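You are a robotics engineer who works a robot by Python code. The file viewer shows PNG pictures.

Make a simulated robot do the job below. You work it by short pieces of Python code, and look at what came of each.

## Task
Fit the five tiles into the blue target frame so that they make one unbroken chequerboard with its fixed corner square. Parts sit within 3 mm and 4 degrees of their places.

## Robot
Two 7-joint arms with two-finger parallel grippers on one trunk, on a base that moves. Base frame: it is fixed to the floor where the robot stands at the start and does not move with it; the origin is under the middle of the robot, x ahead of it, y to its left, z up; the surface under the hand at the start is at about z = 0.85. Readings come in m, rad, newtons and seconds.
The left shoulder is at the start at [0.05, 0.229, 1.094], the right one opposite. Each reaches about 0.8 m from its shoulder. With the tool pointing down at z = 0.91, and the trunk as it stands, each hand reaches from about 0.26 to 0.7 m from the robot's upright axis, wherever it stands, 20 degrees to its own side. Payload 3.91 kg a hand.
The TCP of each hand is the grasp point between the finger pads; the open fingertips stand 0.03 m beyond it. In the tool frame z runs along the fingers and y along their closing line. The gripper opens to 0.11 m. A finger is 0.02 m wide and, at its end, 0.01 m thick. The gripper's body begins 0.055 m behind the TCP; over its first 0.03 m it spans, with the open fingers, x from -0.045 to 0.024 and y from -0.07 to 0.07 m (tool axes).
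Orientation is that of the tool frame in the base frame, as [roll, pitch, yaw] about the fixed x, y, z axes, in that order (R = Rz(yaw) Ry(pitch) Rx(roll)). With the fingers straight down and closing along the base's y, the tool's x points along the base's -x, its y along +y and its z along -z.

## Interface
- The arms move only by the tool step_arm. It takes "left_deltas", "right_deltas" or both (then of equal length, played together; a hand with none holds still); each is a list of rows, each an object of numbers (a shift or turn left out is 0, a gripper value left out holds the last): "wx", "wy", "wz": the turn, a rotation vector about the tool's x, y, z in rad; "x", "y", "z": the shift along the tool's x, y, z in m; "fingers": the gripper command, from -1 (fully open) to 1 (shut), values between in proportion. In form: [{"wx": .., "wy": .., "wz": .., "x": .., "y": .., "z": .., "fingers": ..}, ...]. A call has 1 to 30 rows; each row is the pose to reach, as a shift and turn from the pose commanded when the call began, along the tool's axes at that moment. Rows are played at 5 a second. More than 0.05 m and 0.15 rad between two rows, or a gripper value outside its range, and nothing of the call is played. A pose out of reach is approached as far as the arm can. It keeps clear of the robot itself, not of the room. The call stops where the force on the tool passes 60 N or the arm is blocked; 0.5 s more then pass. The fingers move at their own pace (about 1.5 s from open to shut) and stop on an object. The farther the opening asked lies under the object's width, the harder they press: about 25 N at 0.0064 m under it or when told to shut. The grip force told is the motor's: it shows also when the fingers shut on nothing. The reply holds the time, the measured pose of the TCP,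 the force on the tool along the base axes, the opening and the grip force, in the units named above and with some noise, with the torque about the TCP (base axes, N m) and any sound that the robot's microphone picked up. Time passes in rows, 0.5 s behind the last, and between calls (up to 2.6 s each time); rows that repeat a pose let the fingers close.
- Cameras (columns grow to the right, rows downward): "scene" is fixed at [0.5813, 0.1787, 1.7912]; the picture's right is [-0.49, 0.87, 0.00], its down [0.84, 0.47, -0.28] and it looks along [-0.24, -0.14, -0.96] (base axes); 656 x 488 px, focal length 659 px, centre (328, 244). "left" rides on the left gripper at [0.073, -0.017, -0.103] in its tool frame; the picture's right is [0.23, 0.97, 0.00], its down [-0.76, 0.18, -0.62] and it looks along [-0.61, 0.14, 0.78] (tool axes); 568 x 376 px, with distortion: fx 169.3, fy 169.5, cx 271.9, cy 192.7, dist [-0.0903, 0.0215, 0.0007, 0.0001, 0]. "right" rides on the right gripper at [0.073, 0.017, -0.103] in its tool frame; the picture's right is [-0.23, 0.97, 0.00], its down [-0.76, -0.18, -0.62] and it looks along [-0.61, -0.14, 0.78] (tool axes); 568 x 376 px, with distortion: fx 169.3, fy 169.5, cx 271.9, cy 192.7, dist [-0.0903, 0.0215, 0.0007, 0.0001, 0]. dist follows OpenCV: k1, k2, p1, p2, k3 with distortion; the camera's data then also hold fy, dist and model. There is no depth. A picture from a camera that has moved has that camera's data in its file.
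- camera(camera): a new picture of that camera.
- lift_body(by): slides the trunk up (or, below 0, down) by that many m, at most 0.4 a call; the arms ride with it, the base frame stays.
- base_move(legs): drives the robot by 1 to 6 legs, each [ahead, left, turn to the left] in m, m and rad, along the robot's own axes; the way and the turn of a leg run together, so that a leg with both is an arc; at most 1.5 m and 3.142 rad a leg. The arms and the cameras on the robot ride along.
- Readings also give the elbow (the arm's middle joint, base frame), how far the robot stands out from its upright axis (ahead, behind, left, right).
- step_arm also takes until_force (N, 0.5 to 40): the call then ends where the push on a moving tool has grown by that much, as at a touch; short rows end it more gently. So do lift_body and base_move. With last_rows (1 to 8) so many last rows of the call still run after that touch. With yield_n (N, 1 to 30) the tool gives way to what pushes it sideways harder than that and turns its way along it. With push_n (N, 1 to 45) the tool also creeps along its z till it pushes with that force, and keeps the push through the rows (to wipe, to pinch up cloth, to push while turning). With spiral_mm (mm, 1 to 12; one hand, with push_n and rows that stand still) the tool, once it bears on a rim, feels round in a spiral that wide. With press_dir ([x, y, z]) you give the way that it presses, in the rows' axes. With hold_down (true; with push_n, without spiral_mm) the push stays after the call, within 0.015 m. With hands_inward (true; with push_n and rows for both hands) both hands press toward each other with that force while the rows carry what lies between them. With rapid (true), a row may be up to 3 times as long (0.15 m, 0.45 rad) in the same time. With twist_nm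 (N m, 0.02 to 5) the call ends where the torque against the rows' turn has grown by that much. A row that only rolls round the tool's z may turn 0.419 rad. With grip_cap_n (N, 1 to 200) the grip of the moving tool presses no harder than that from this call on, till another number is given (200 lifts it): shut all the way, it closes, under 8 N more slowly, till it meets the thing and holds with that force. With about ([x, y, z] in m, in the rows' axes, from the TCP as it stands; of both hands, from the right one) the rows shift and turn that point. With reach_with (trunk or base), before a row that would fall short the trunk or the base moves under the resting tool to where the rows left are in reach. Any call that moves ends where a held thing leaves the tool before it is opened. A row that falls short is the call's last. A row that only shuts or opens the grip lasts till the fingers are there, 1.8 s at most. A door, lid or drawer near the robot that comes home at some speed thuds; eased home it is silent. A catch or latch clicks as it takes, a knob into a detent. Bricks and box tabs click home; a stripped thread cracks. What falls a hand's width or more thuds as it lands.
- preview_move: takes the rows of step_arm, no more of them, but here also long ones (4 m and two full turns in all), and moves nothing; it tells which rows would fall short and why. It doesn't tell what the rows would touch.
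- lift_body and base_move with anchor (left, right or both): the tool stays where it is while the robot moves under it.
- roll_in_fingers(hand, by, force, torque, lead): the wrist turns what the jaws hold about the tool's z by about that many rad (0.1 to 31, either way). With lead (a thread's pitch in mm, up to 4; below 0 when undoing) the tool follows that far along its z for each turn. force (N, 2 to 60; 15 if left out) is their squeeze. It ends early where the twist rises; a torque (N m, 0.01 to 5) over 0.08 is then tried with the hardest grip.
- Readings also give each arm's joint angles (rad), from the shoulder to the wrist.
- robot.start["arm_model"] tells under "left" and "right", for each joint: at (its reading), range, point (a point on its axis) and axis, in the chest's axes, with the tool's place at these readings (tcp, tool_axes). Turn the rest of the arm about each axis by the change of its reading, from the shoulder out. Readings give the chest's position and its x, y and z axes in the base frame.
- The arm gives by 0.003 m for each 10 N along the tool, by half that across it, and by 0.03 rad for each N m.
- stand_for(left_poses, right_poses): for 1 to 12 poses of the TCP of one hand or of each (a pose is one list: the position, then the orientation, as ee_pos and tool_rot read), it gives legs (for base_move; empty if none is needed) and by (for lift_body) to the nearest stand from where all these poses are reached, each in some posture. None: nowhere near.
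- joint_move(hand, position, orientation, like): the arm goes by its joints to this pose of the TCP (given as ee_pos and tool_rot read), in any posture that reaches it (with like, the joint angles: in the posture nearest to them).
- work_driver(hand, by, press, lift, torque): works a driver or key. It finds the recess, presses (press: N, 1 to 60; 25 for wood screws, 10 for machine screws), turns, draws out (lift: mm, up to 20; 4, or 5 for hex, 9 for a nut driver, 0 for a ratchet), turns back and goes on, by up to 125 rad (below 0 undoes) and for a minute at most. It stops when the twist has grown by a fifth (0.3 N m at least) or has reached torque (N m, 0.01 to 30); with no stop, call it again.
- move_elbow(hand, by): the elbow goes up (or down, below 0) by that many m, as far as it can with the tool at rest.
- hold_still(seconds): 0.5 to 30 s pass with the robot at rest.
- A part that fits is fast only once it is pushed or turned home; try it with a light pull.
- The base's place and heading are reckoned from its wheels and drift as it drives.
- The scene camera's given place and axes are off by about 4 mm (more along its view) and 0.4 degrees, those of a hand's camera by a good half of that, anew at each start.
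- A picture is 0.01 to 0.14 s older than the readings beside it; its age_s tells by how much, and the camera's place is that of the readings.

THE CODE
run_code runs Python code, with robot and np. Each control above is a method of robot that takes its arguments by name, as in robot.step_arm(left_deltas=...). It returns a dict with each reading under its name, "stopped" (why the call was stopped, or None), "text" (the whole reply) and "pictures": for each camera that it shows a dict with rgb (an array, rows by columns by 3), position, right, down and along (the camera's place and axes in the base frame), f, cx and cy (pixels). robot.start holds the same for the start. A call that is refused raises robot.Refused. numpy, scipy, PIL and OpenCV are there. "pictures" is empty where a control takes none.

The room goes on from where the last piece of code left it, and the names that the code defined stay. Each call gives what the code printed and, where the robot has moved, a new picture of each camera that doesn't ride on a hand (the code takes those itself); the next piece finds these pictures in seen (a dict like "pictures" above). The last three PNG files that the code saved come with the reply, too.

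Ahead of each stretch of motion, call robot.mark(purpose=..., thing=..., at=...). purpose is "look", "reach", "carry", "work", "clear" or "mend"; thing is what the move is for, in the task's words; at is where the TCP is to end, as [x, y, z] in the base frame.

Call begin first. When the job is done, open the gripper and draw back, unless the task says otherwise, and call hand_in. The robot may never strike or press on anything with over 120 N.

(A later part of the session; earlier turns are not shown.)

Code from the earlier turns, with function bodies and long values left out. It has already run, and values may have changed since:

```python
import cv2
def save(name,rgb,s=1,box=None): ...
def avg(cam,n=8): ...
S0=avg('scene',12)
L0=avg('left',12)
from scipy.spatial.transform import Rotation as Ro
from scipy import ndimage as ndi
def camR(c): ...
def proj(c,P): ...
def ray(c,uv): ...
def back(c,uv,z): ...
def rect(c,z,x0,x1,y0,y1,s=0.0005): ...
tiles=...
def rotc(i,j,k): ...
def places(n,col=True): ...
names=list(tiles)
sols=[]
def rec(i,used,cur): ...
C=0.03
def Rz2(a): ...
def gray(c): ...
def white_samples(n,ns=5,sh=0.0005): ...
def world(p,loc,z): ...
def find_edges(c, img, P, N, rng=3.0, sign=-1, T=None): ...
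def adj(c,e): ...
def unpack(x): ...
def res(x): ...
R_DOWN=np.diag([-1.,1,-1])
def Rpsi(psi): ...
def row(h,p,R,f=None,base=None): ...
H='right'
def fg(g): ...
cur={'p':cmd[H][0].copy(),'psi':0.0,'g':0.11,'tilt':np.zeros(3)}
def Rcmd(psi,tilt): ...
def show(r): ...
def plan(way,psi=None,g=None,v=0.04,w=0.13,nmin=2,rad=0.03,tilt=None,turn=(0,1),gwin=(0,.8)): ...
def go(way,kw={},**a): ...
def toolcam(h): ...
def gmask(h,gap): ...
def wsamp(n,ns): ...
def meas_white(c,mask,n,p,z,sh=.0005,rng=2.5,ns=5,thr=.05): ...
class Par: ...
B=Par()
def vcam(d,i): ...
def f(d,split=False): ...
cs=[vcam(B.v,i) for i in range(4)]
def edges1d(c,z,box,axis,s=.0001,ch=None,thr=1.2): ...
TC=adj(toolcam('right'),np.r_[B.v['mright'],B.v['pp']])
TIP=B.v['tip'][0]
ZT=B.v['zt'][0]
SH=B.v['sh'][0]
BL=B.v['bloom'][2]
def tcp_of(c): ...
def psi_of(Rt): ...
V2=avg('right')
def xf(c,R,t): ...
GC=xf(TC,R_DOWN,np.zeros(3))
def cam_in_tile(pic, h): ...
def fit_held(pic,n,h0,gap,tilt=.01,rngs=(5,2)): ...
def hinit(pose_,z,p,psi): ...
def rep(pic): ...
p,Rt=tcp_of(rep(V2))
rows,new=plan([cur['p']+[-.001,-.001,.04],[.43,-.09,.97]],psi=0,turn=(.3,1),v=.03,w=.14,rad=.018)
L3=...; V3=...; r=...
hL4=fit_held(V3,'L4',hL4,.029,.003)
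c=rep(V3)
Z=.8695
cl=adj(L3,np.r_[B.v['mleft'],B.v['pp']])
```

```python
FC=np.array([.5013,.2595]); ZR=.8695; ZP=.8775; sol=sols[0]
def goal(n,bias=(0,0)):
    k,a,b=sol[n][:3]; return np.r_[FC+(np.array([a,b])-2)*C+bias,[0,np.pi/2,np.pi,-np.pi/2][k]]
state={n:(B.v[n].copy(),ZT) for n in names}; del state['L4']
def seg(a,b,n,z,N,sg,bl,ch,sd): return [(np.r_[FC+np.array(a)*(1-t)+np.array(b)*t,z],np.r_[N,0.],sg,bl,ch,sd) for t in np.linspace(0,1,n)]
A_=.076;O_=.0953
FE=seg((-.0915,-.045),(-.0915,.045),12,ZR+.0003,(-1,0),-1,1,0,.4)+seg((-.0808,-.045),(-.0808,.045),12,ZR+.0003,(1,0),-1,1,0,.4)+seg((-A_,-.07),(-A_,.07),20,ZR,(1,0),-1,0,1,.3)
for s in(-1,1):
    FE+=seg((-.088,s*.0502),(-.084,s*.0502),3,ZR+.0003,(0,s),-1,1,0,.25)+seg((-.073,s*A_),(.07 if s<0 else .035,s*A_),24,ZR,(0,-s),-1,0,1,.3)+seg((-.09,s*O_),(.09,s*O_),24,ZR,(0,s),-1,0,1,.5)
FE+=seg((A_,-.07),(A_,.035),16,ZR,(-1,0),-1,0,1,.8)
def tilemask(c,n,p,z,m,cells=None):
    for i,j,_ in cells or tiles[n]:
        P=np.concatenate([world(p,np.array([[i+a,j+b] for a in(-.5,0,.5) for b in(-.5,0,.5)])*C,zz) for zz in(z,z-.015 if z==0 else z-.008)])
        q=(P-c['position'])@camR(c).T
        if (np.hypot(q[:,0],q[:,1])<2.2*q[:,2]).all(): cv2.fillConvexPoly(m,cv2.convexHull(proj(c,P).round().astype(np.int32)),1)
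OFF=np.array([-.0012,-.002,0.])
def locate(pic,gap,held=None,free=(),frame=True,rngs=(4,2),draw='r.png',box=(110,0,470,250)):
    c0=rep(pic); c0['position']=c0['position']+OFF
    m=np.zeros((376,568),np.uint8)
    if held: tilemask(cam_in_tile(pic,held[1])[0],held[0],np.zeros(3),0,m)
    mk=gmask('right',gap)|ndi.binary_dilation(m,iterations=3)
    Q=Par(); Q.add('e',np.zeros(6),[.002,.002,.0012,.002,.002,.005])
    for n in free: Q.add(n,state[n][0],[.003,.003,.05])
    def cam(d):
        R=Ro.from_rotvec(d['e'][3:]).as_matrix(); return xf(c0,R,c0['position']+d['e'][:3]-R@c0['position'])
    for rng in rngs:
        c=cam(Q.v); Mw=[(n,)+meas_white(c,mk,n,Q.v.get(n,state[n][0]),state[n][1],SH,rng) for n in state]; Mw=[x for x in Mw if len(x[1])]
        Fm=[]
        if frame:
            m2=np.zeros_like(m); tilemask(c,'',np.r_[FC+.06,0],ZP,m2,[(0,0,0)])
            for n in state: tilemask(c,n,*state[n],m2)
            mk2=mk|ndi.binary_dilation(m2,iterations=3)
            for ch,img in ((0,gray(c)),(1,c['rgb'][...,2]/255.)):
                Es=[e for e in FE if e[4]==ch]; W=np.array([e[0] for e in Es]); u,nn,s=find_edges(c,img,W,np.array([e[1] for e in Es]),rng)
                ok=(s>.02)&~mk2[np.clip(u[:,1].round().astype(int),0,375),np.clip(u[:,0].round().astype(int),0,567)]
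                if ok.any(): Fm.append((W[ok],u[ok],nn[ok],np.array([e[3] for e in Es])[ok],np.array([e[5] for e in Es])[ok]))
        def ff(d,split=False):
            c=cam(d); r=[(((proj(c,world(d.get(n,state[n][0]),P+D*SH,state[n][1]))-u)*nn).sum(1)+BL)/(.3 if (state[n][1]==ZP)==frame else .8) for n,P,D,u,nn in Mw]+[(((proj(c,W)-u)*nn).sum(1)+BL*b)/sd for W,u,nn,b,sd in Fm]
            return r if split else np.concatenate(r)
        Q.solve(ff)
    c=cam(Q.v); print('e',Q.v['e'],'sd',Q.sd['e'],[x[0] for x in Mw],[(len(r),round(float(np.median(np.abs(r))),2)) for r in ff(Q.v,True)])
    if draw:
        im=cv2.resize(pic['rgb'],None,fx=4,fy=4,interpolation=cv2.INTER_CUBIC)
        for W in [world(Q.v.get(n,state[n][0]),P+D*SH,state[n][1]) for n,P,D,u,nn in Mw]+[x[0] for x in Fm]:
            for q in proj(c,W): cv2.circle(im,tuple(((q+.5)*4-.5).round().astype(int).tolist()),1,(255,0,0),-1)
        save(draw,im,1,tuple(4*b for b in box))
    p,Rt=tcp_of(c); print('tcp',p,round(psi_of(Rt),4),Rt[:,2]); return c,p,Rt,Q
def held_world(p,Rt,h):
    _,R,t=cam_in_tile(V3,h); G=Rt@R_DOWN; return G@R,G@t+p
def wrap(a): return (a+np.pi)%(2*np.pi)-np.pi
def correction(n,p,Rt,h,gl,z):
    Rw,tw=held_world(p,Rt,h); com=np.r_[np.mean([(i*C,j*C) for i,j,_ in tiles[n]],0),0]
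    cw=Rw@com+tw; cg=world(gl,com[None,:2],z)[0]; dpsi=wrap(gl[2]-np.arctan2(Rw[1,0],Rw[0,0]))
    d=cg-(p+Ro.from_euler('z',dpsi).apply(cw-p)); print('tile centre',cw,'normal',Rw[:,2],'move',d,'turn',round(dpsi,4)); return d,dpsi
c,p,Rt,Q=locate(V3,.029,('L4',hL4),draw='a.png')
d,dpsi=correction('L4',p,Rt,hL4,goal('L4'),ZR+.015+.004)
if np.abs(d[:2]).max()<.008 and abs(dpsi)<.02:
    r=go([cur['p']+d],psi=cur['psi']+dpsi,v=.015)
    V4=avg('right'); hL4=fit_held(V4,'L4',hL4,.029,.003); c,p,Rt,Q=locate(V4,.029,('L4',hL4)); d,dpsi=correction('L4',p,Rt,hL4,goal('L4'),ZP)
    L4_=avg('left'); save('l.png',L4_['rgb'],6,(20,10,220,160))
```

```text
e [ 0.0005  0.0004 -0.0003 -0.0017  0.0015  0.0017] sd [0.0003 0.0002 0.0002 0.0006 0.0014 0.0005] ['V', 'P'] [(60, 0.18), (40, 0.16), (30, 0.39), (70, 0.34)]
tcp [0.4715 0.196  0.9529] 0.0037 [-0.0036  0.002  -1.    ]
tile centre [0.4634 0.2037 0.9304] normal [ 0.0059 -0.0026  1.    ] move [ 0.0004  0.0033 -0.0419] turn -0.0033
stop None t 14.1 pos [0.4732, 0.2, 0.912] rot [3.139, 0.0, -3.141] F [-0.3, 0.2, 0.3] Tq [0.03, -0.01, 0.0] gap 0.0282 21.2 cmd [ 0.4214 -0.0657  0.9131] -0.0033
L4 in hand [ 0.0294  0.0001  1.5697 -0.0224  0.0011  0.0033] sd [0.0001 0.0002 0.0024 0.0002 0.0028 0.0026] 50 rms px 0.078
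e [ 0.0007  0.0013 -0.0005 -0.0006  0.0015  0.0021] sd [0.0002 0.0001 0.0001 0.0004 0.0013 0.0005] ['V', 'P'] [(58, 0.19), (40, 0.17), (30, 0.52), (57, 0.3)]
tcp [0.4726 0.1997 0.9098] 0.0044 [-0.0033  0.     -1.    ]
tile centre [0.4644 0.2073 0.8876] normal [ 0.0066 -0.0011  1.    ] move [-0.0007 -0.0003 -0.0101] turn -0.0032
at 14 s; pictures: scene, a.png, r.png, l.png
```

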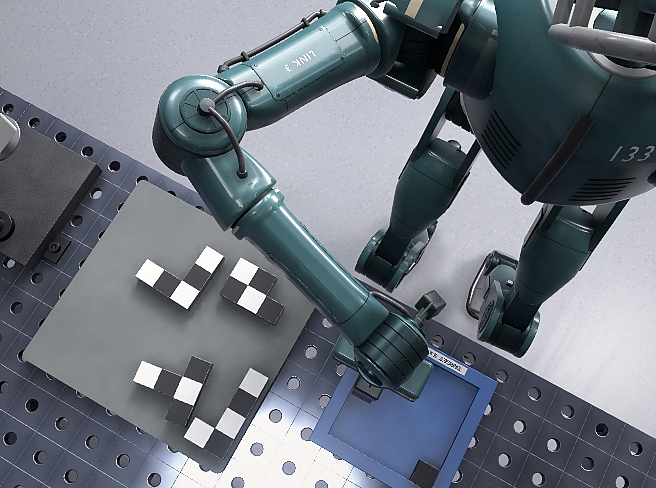

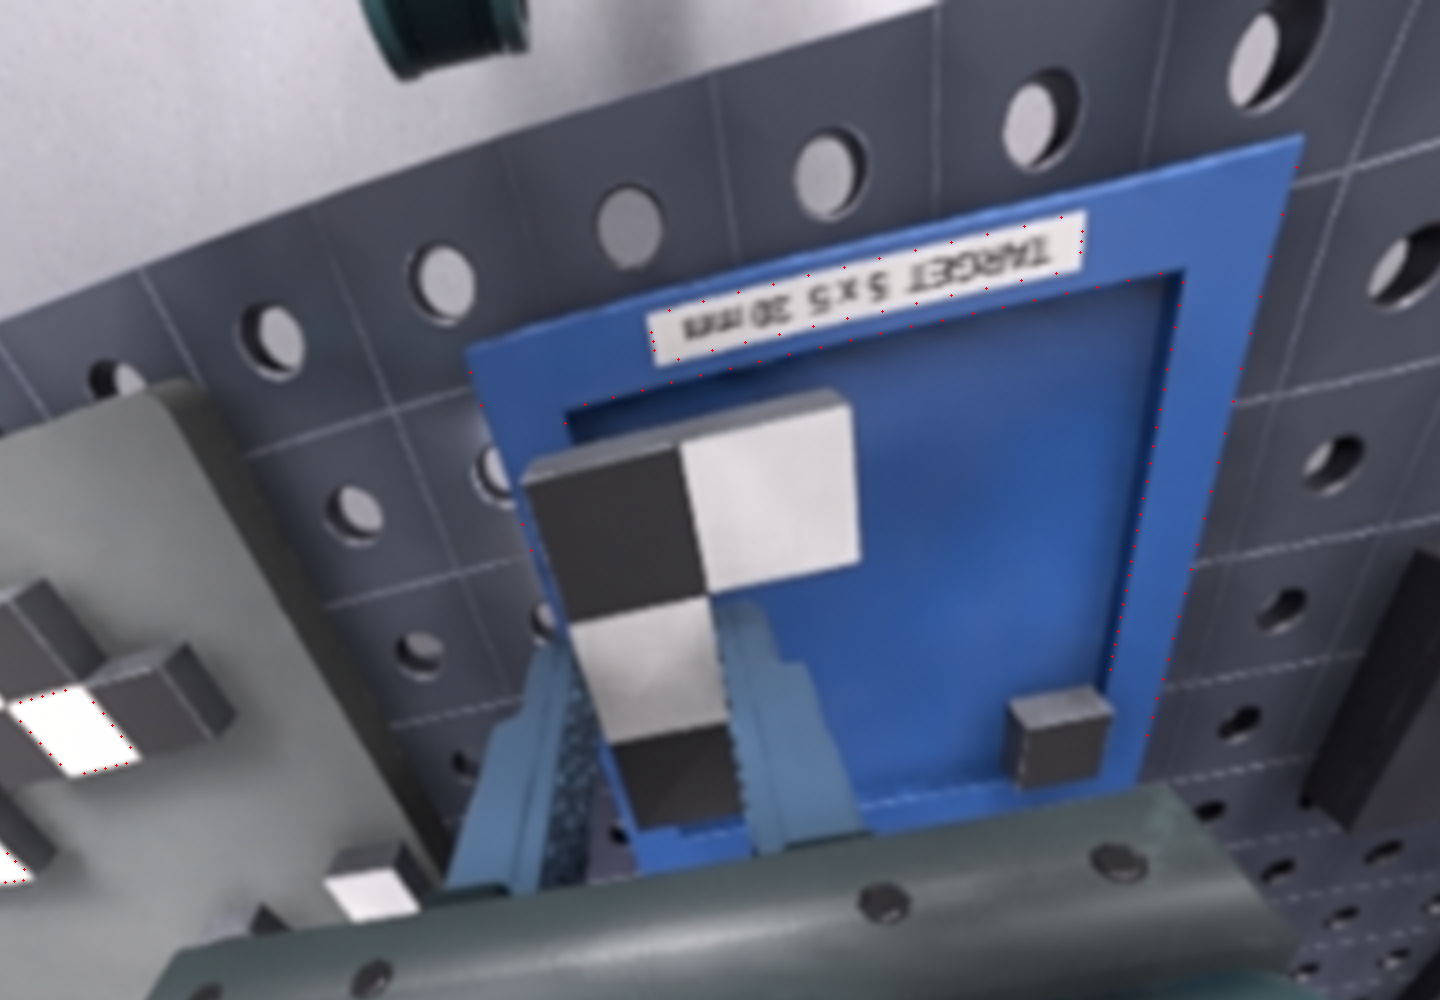

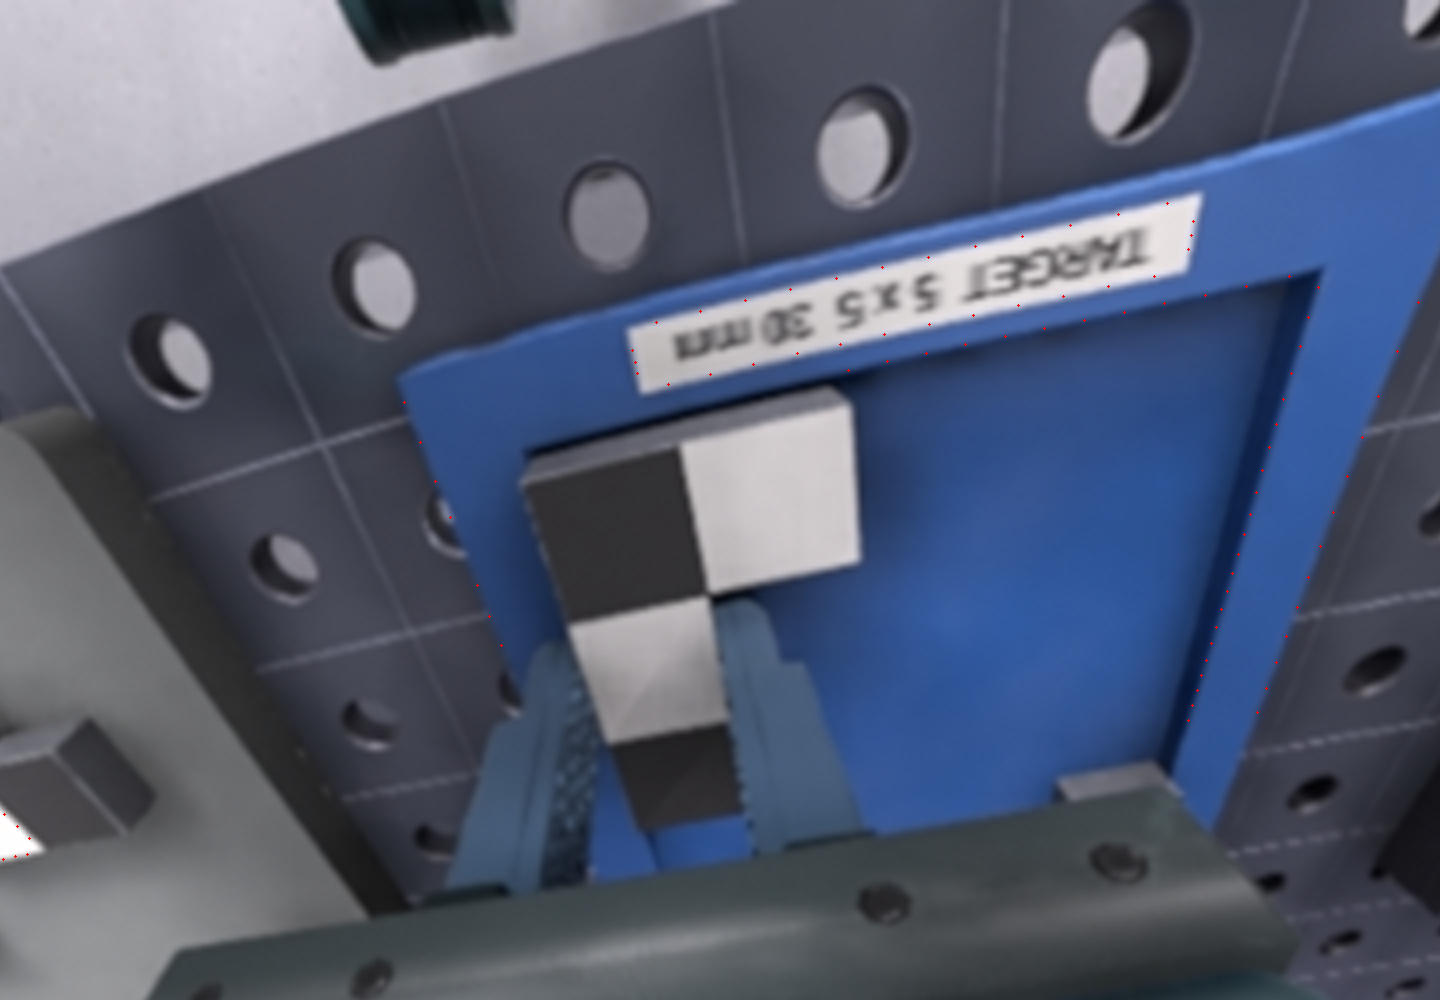

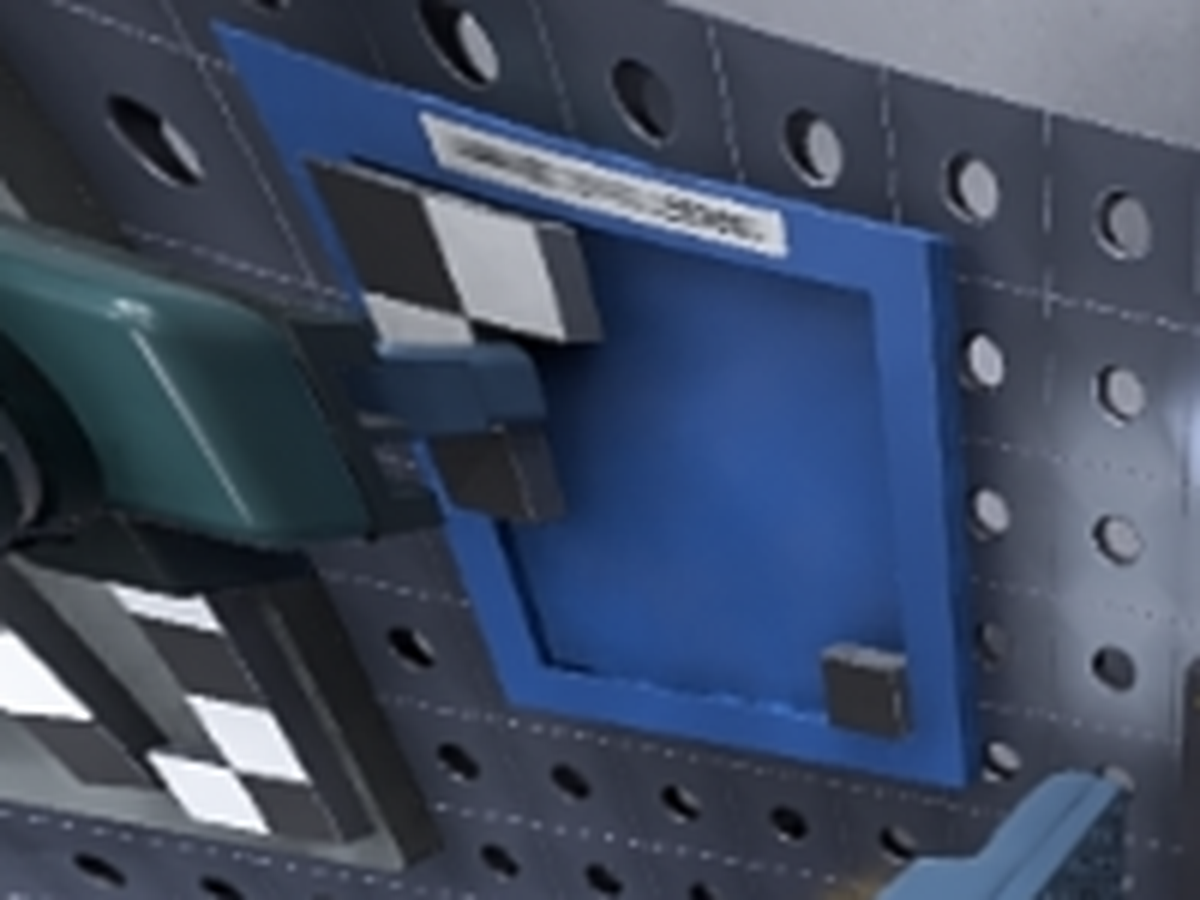

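```python
cur['p']=p.copy(); OFF=np.array([-.0006,-.001,-.0004])
def setdown(d,dpsi,extra=.002,F=4):
    p0=cur['p'].copy(); base=(p0,Rcmd(cur['psi'],cur['tilt'])); R=Rcmd(cur['psi']+dpsi,cur['tilt']); dz=d[2]-extra
    n=int(np.ceil(-dz/.003)); zs=np.r_[-.0012,np.linspace(-.0012,dz,n+1)[1:]]
    r=robot.step_arm(right_deltas=[row(H,p0+[d[0],d[1],z],R,None,base) for z in zs],until_force=F)
    cur['p']=p0+[d[0],d[1],dz]; cur['psi']+=dpsi; show(r); return r
r=setdown(d,dpsi)
V5=avg('right'); hL4=fit_held(V5,'L4',hL4,.029,.003); c,p,Rt,Q=locate(V5,.029,('L4',hL4)); d,dpsi=correction('L4',p,Rt,hL4,goal('L4'),ZP)
```

```text
stop stopped in row 6 (right hand): the force on the tool changed by as much as was asked; the commanded pose now lies on the row's line, as far along as the tool got t 16.0 pos [0.4722, 0.1994, 0.9025] rot [3.14, 0.001, 3.135] F [-0.2, -0.7, 0.7] Tq [-0.02, -0.04, 0.04] gap 0.0282 20.7 cmd [0.472  0.1994 0.8978] -0.0065
L4 in hand [ 0.0293  0.0001  1.5702 -0.0222  0.0011  0.004 ] sd [0.0001 0.0002 0.0024 0.0002 0.0028 0.0026] 50 rms px 0.062
e [ 0.0013 -0.     -0.0009 -0.0019  0.0023  0.0015] sd [0.0002 0.0001 0.0001 0.0004 0.0012 0.0005] ['V', 'P'] [(55, 0.21), (40, 0.32), (30, 0.63), (54, 0.3)]
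tcp [0.4713 0.1994 0.9016] -0.0043 [-0.0024  0.     -1.    ]
tile centre [0.463  0.207  0.8795] normal [ 0.0064 -0.0011  1.    ] move [ 0.0008  0.     -0.002 ] turn 0.0049
at 16 s; pictures: scene, r.png
```

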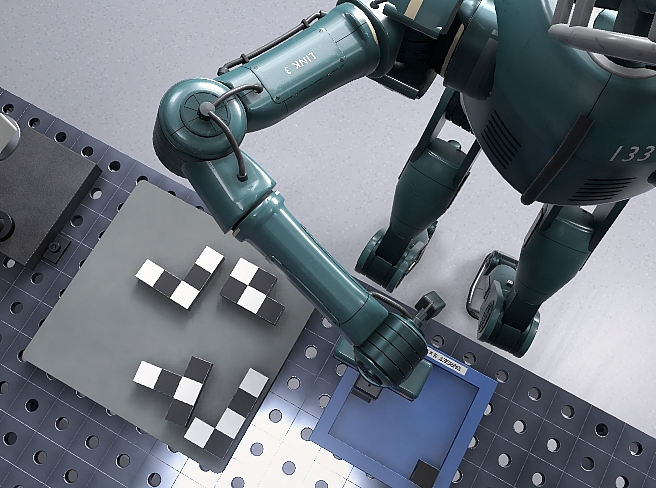

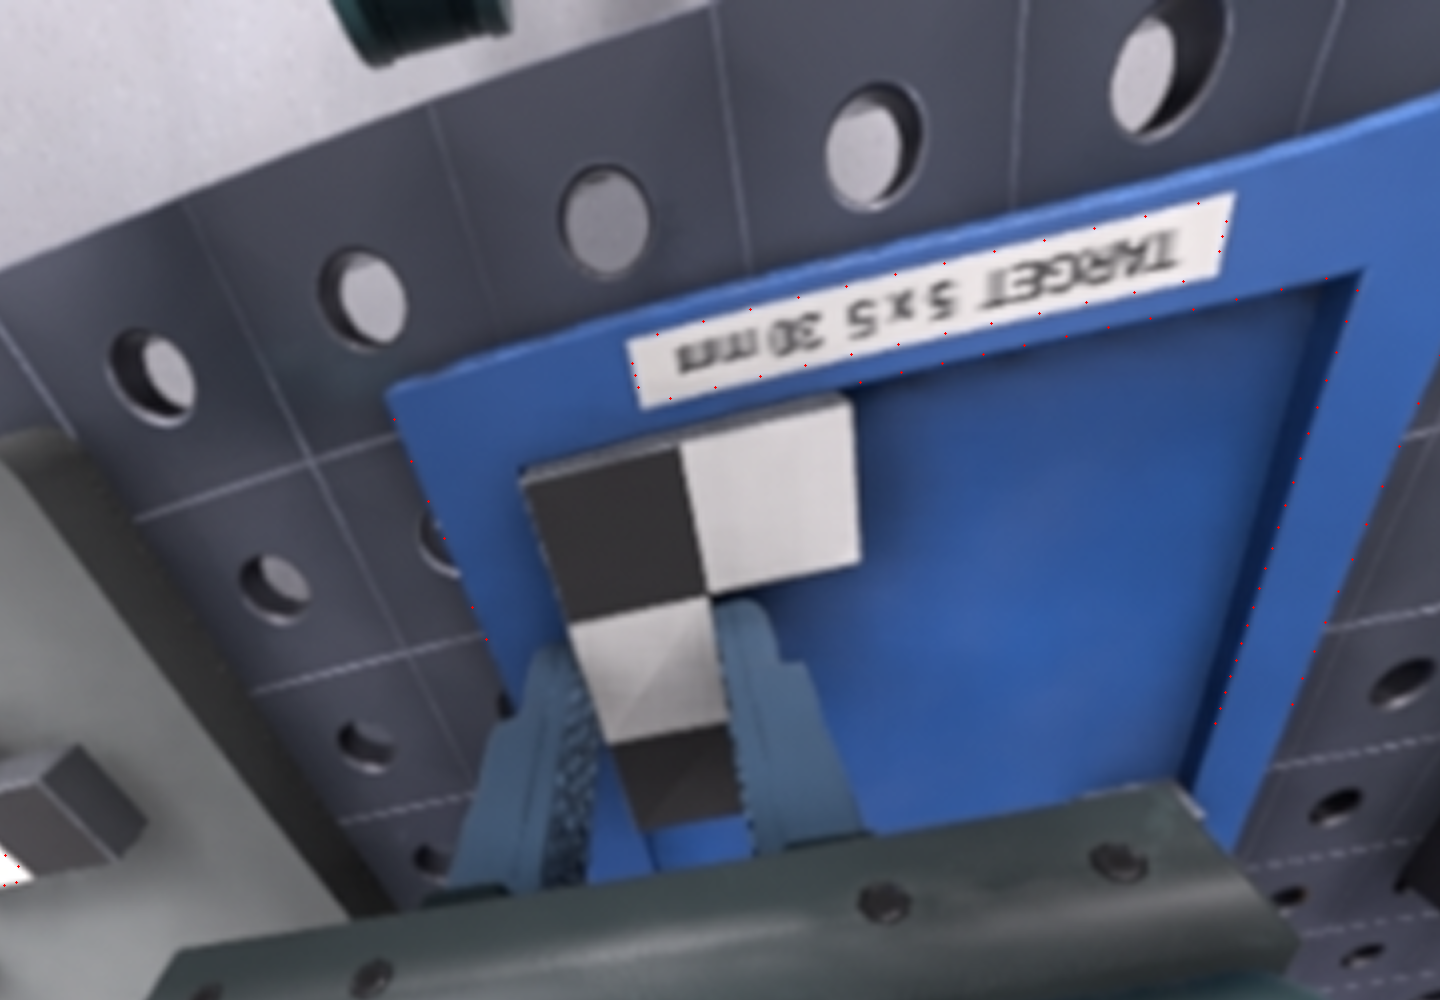

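```python
ZP=.879
def placed(n,p,Rt,h):
    Rw,tw=held_world(p,Rt,h); state[n]=(np.r_[tw[:2],np.arctan2(Rw[1,0],Rw[0,0])],ZP)
def release(thing,g,up=.03):
    p0=cur['p'].copy(); robot.mark(purpose='clear',thing=thing,at=(p0+[0,0,up]).tolist())
    rows,new=plan([p0+[0,0,up]],v=.015); r=robot.step_arm(right_deltas=[dict(fingers=fg(g))]+rows); cur.update(new); cur['g']=g; show(r); return r
placed('L4',p,Rt,hL4); cur['p']=p.copy()
release('small L tile',.046,.025)
GR={'L5':([.051,.03],0),'T':([.03,.029],-np.pi/2),'V':([.056,.03],0),'P':([.004,.015],0)}
def grasp_pose(n,depth=.0075): return world(state[n][0],np.array([GR[n][0]]),ZT-depth+TIP)[0],state[n][0][2]+GR[n][1]
tg,ps_=grasp_pose('L5'); robot.mark(purpose='reach',thing='long L tile',at=tg.tolist())
mid=cur['p']*.75+tg*.25; mid[2]=.945
r=go([mid,tg+[0,0,.028]],psi=ps_)
V6=avg('right'); c,p,Rt,Q=locate(V6,.046,frame=False); print(tg-p,ps_-psi_of(Rt))
```

```text
stop None t 17.5 pos [0.4722, 0.1991, 0.9285] rot [3.139, -0.001, 3.137] F [-0.1, 0.6, -0.5] Tq [0.03, -0.01, 0.03] gap 0.0461 0.2 cmd [0.4713 0.1994 0.9266] -0.0065
stop None t 19.2 pos [0.6194, 0.0653, 0.9378] rot [3.135, -0.005, -3.137] F [-0.1, 0.9, -0.2] Tq [0.02, 0.0, -0.02] gap 0.0461 0.1 cmd [0.6186 0.0653 0.9369] -0.0006
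e [0.0006 0.0006 0.0016 0.003  0.0002 0.0005] sd [0.0002 0.0002 0.0002 0.0012 0.0011 0.0005] ['V', 'T', 'L5'] [(28, 0.45), (35, 0.21), (50, 0.24)]
tcp [0.6195 0.0643 0.9377] 0.0047 [-0.0077  0.0085 -0.9999]
[-0.0009  0.001  -0.0288] -0.005342891094345117
at 19 s; pictures: scene, r.png
```

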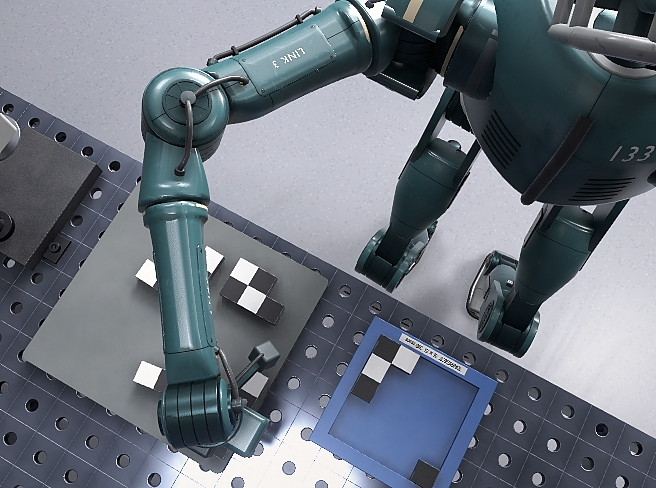

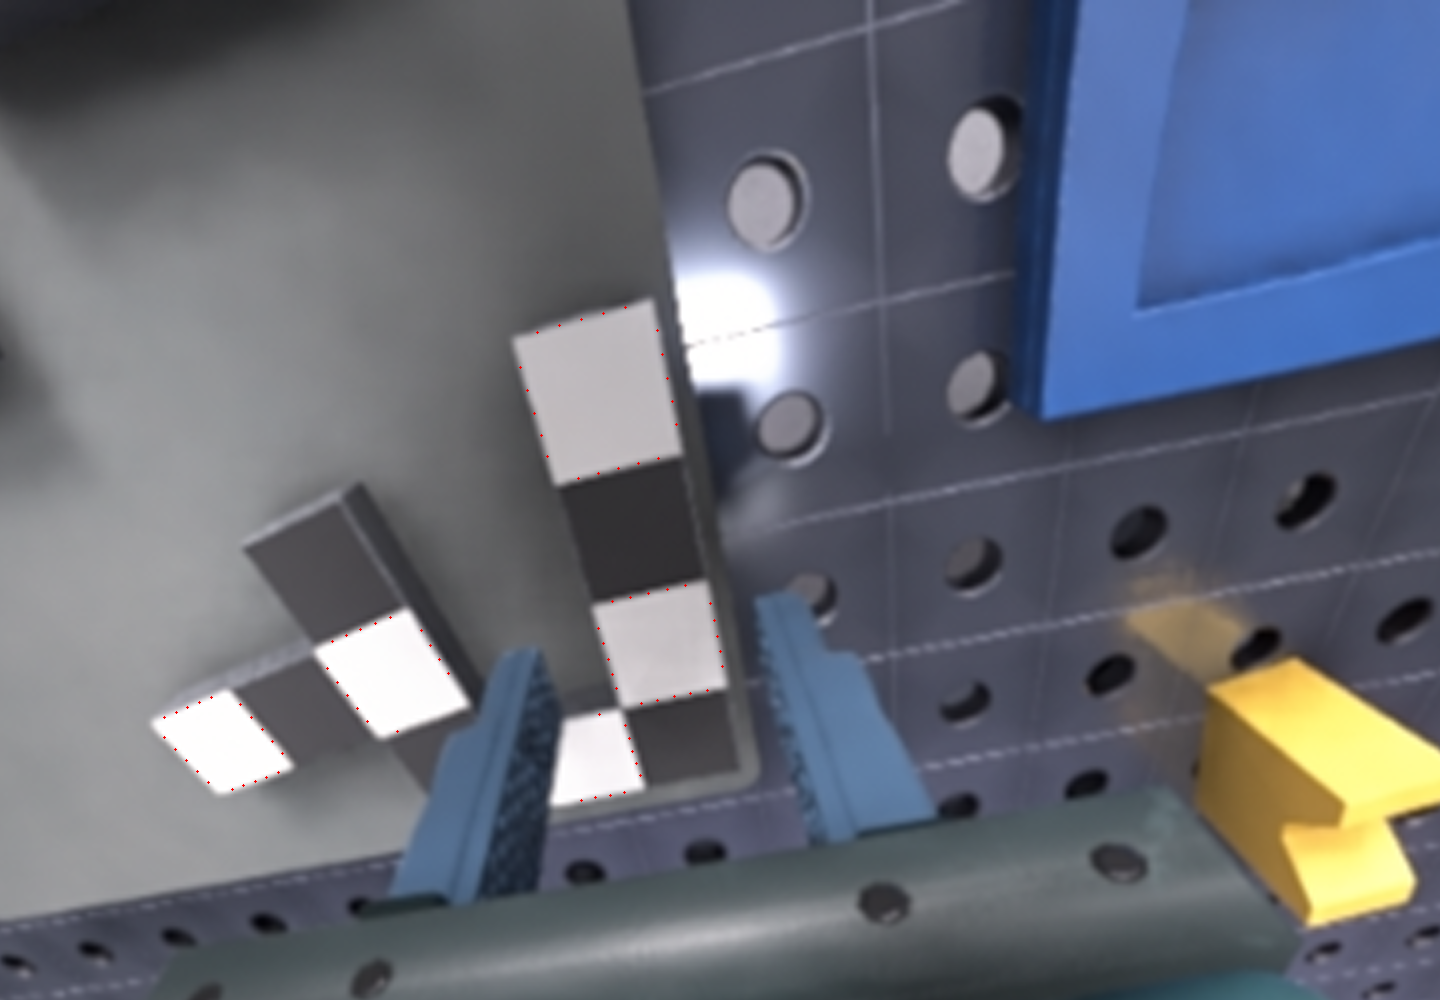

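```python
def scene_check(ns,update=True):
    S=avg('scene',6); c=adj(S,np.r_[B.v['mscene'],B.v['pp']]); out={}
    for n in ns:
        Q=Par(); Q.add('p',state[n][0],[.01,.01,.1]); z=state[n][1]
        for rng in (3,1.5):
            P,D,u,nn=meas_white(c,None,n,Q.v['p'],z,SH,rng,thr=.1)
            ff=lambda d:(((proj(c,world(d['p'],P+D*SH,z))-u)*nn).sum(1)+B.v['bloom'][0])/.2
            if len(P)>10: Q.solve(ff)
        com=np.mean([(i*C,j*C) for i,j,_ in tiles[n]],0)[None]; ref=goal(n) if z==ZP else state[n][0]
        print(n,'off mm',((world(Q.v['p'],com,0)-world(ref,com,0))[0,:2]*1000).round(2),'deg',round(np.degrees(wrap(Q.v['p'][2]-ref[2])),2),len(P),'rms',round(np.std(ff(Q.v))*.2,2)); out[n]=Q.v['p']
    return c,out
def grip(n,p,Rt,width,depth=.0075):
    tg,ps_=grasp_pose(n,depth); cur['p']=p.copy()
    rows,new=plan([tg],psi=cur['psi']+.4*wrap(ps_-psi_of(Rt)),v=.015); rows+=[dict(rows[-1],fingers=fg(width-.01))]
    r=robot.step_arm(right_deltas=rows); cur.update(new); cur['g']=width-.01; show(r)
    pic=avg('right'); h=fit_held(pic,n,hinit(state[n][0],ZT,tg,ps_),width,.003); save('r.png',pic['rgb'],3,(110,0,470,250)); del state[n]; return h
cS,o=scene_check(['L4'])
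hL5=grip('L5',p,Rt,.029)
print('yellow',back(c,[(110+1197/4,770/4)],.85))
```

```text
L4 off mm [-0.47  0.02] deg -0.46 40 rms 0.07
stop None t 20.9 pos [0.6196, 0.0661, 0.909] rot [3.136, -0.002, -3.139] F [-0.5, 0.3, 0.9] Tq [-0.03, -0.01, 0.01] gap 0.0279 23.2 cmd [0.6186 0.0653 0.9089] -0.0028
L5 in hand [-0.0505 -0.0297 -0.0057 -0.0211  0.0003 -0.0041] sd [0.0001 0.     0.0012 0.0001 0.0029 0.0022] 54 rms px 0.096
yellow [[0.7434 0.2527 0.85  ]]
at 21 s; pictures: scene, r.png
```

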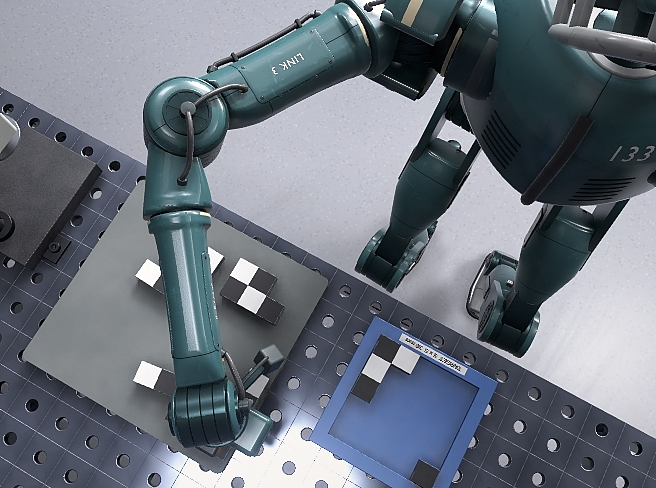

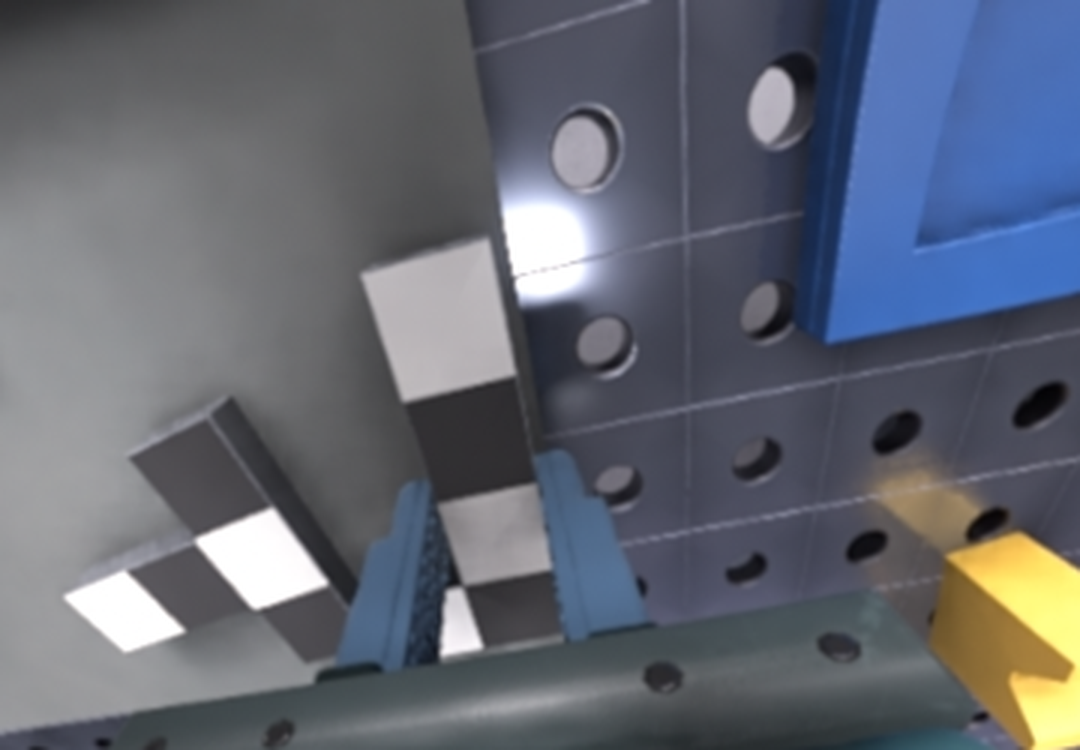

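```python
state['L4']=(o['L4'],ZP)
def carry(n,thing,h,gap,bias=(0,0),clear=.006):
    gl=goal(n,bias); psi=cur['psi']+wrap(gl[2]-h[2]-cur['psi']); tg=np.r_[gl[:2]-Rz2(psi)@h[:2],ZP-h[3]]
    robot.mark(purpose='carry',thing=thing,at=tg.tolist())
    r=go([cur['p']+[0,0,.045],np.r_[tg[:2],.948],tg+[0,0,.016+clear]],psi=psi,turn=(.13,.93),rad=.02,v=.035,w=.14)
    return look(n,h,gap,bias)
def look(n,h,gap,bias=(0,0)):
    global pic
    pic=avg('right'); h=fit_held(pic,n,h,gap,.004); c,p,Rt,Q=locate(pic,gap,(n,h)); d,dpsi=correction(n,p,Rt,h,goal(n,bias),ZP); cur['p']=p.copy()
    save('l.png',avg('left',4)['rgb'],6,(40,15,200,155))
    return h,c,p,Rt,d,dpsi
hL5,c,p,Rt,d,dpsi=carry('L5','long L tile',hL5,.029,(.0002,-.0001))
```

```text
stop None t 25.0 pos [0.5609, 0.2394, 0.9234] rot [-3.138, 0.001, 1.579] F [0.2, -0.5, 0.0] Tq [0.0, 0.0, 0.01] gap 0.0279 22.7 cmd [0.5615 0.2391 0.9221] -1.5651
L5 in hand [-0.0505 -0.0298 -0.0041 -0.021  -0.0009 -0.0036] sd [0.0001 0.     0.0012 0.0001 0.0038 0.0024] 54 rms px 0.076
e [ 0.0016  0.0018  0.0007 -0.0001 -0.0057 -0.0023] sd [0.0003 0.0003 0.0003 0.0014 0.0017 0.0008] ['L4'] [(31, 0.74), (24, 1.55), (52, 0.38)]
tcp [0.5613 0.2413 0.9216] -1.5636 [ 0.0006  0.0009 -1.    ]
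tile centre [0.5554 0.2376 0.9006] normal [0.0003 0.0027 1.    ] move [ 0.0001 -0.0023 -0.0216] turn -0.0031
at 25 s; pictures: scene, r.png, l.png
```

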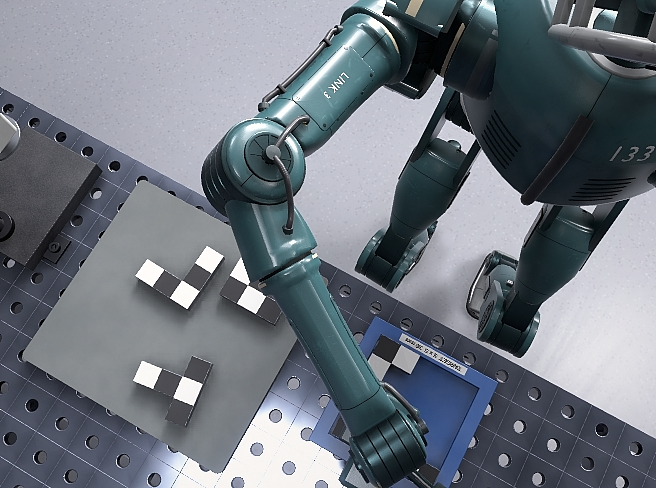

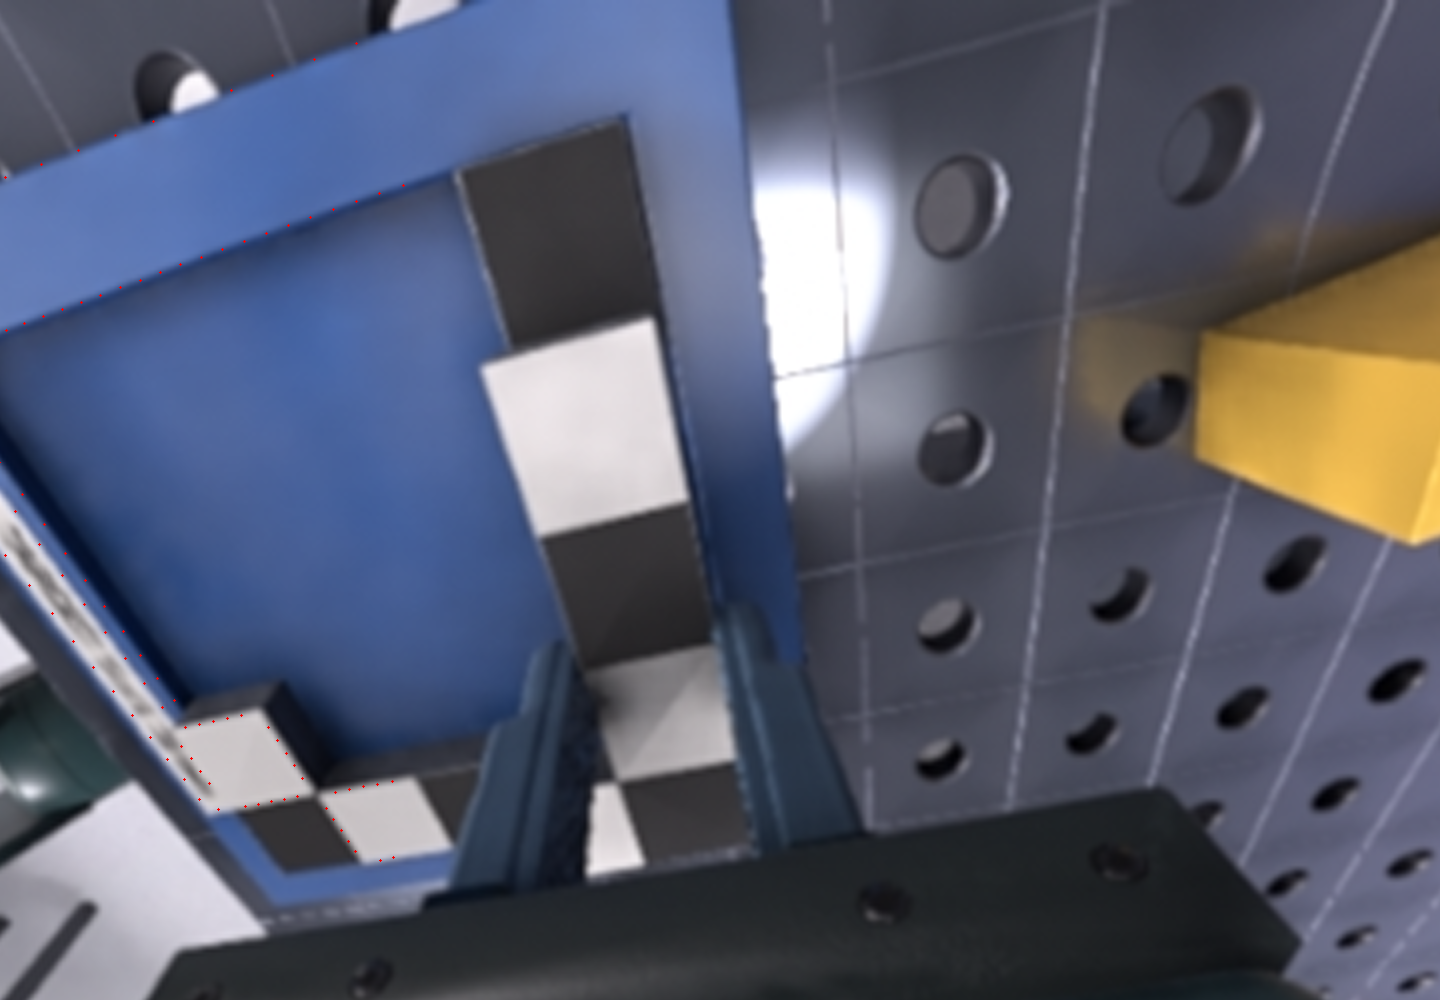

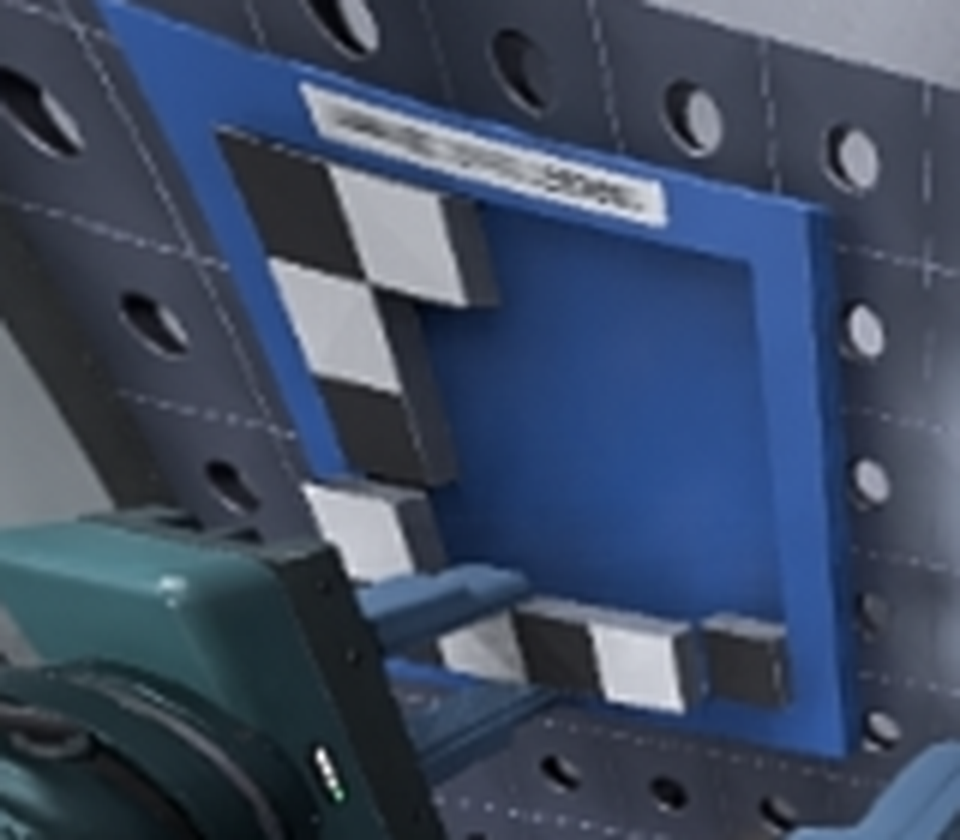

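```python
V7=pic
def rel(c,z,box,ax,thr=4,ch=None):
    b=(box[0]+FC[0],box[1]+FC[0],box[2]+FC[1],box[3]+FC[1]); return [(round((float(a)-FC[ax])*1000,1).item(),float(g)) for a,g in edges1d(c,z,b,ax,thr=thr,ch=ch)]
def overlay(c,z,name,s=.0002):
    im=rect(c,z,FC[0]-.11,FC[0]+.11,FC[1]-.11,FC[1]+.11,s).copy()
    for a in np.arange(-.075,.076,.03):
        for b in np.arange(-.075,.076,.005):
            for q in((a,b),(b,a)): cv2.circle(im,(int(round((q[0]+.11)/s)),int(round((q[1]+.11)/s))),1,(255,0,0),-1)
    save(name,im)
print('corner x',rel(c,ZP,(.035,.085,.06,.07),0)); print('corner y',rel(c,ZP,(.05,.07,.06,.085),1))
print('far rim',rel(c,ZR,(.065,.11,.03,.045),0,2), rel(c,ZR,(.065,.11,-.02,-.005),0,2), rel(c,ZR,(.065,.11,.08,.09),0,2))
print('right rim',rel(c,ZR,(.0,.03,.065,.1),1),'left rim',rel(c,ZR,(-.07,-.04,-.11,-.07),1,2))
print('scene corner x',rel(cs[0],ZP,(.035,.085,.05,.06),0),'y',rel(cs[0],ZP,(.05,.065,.035,.085),1))
print('scene rim x',rel(cs[0],ZR,(-.11,.11,-.07,-.055),0,8),'y',rel(cs[0],ZR,(-.03,-.02,-.11,.11),1,8))
overlay(c,ZP,'a.png'); overlay(c,ZR,'r.png')
```

```text
corner x [(44.3, -4.4), (45.9, 13.9), (47.5, -37.2), (75.2, -4.8), (76.6, 41.6), (79.9, 5.6)]
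corner y [(73.9, 21.1), (75.4, 19.3)]
far rim [(74.2, -83.5), (76.5, 33.0), (80.3, 3.4), (94.2, -3.6), (96.1, 80.1)] [(73.1, 5.5), (74.8, -8.9), (76.4, 7.1), (78.0, -5.4), (81.8, 2.2), (96.6, -3.6), (101.0, 2.0), (105.2, 2.1), (109.4, 3.2)] [(80.4, -2.9), (82.3, -3.0), (89.3, -3.8), (91.5, -3.8), (93.0, -3.7), (95.7, -27.4)]
right rim [(72.0, -5.8), (74.0, -5.6), (76.1, 34.9), (94.5, -7.0), (98.5, -22.0)] left rim [(-109.2, 11.2), (-105.4, 7.4), (-95.8, -5.3), (-83.9, 6.3), (-80.6, -2.9)]
scene corner x [(43.4, -10.2), (44.9, 49.2), (46.4, -85.2), (48.1, 14.3), (73.1, 5.1), (74.4, -25.3), (75.9, 55.0), (77.4, -17.3), (79.5, -14.9), (82.0, -21.1)] y [(41.8, 7.6), (43.5, -50.7), (45.1, 18.0), (46.6, -9.1), (72.2, -7.3), (73.9, 41.7)]
scene rim x [(-105.8, -15.8), (-104.0, 14.4), (-97.4, -21.0), (-95.4, 85.7), (-93.7, -37.4), (-78.1, 12.2), (-76.1, -76.2), (-74.3, 43.2), (74.0, -8.1), (75.6, 35.6), (77.2, -13.4), (93.8, -35.1), (95.2, 70.0), (97.2, 15.0)] y [(-94.8, 53.5), (-76.5, -29.4), (-74.8, 9.4), (74.4, -43.2), (76.0, 60.8), (77.8, -9.4), (94.9, -49.4)]
at 25 s; pictures: a.png, r.png
```

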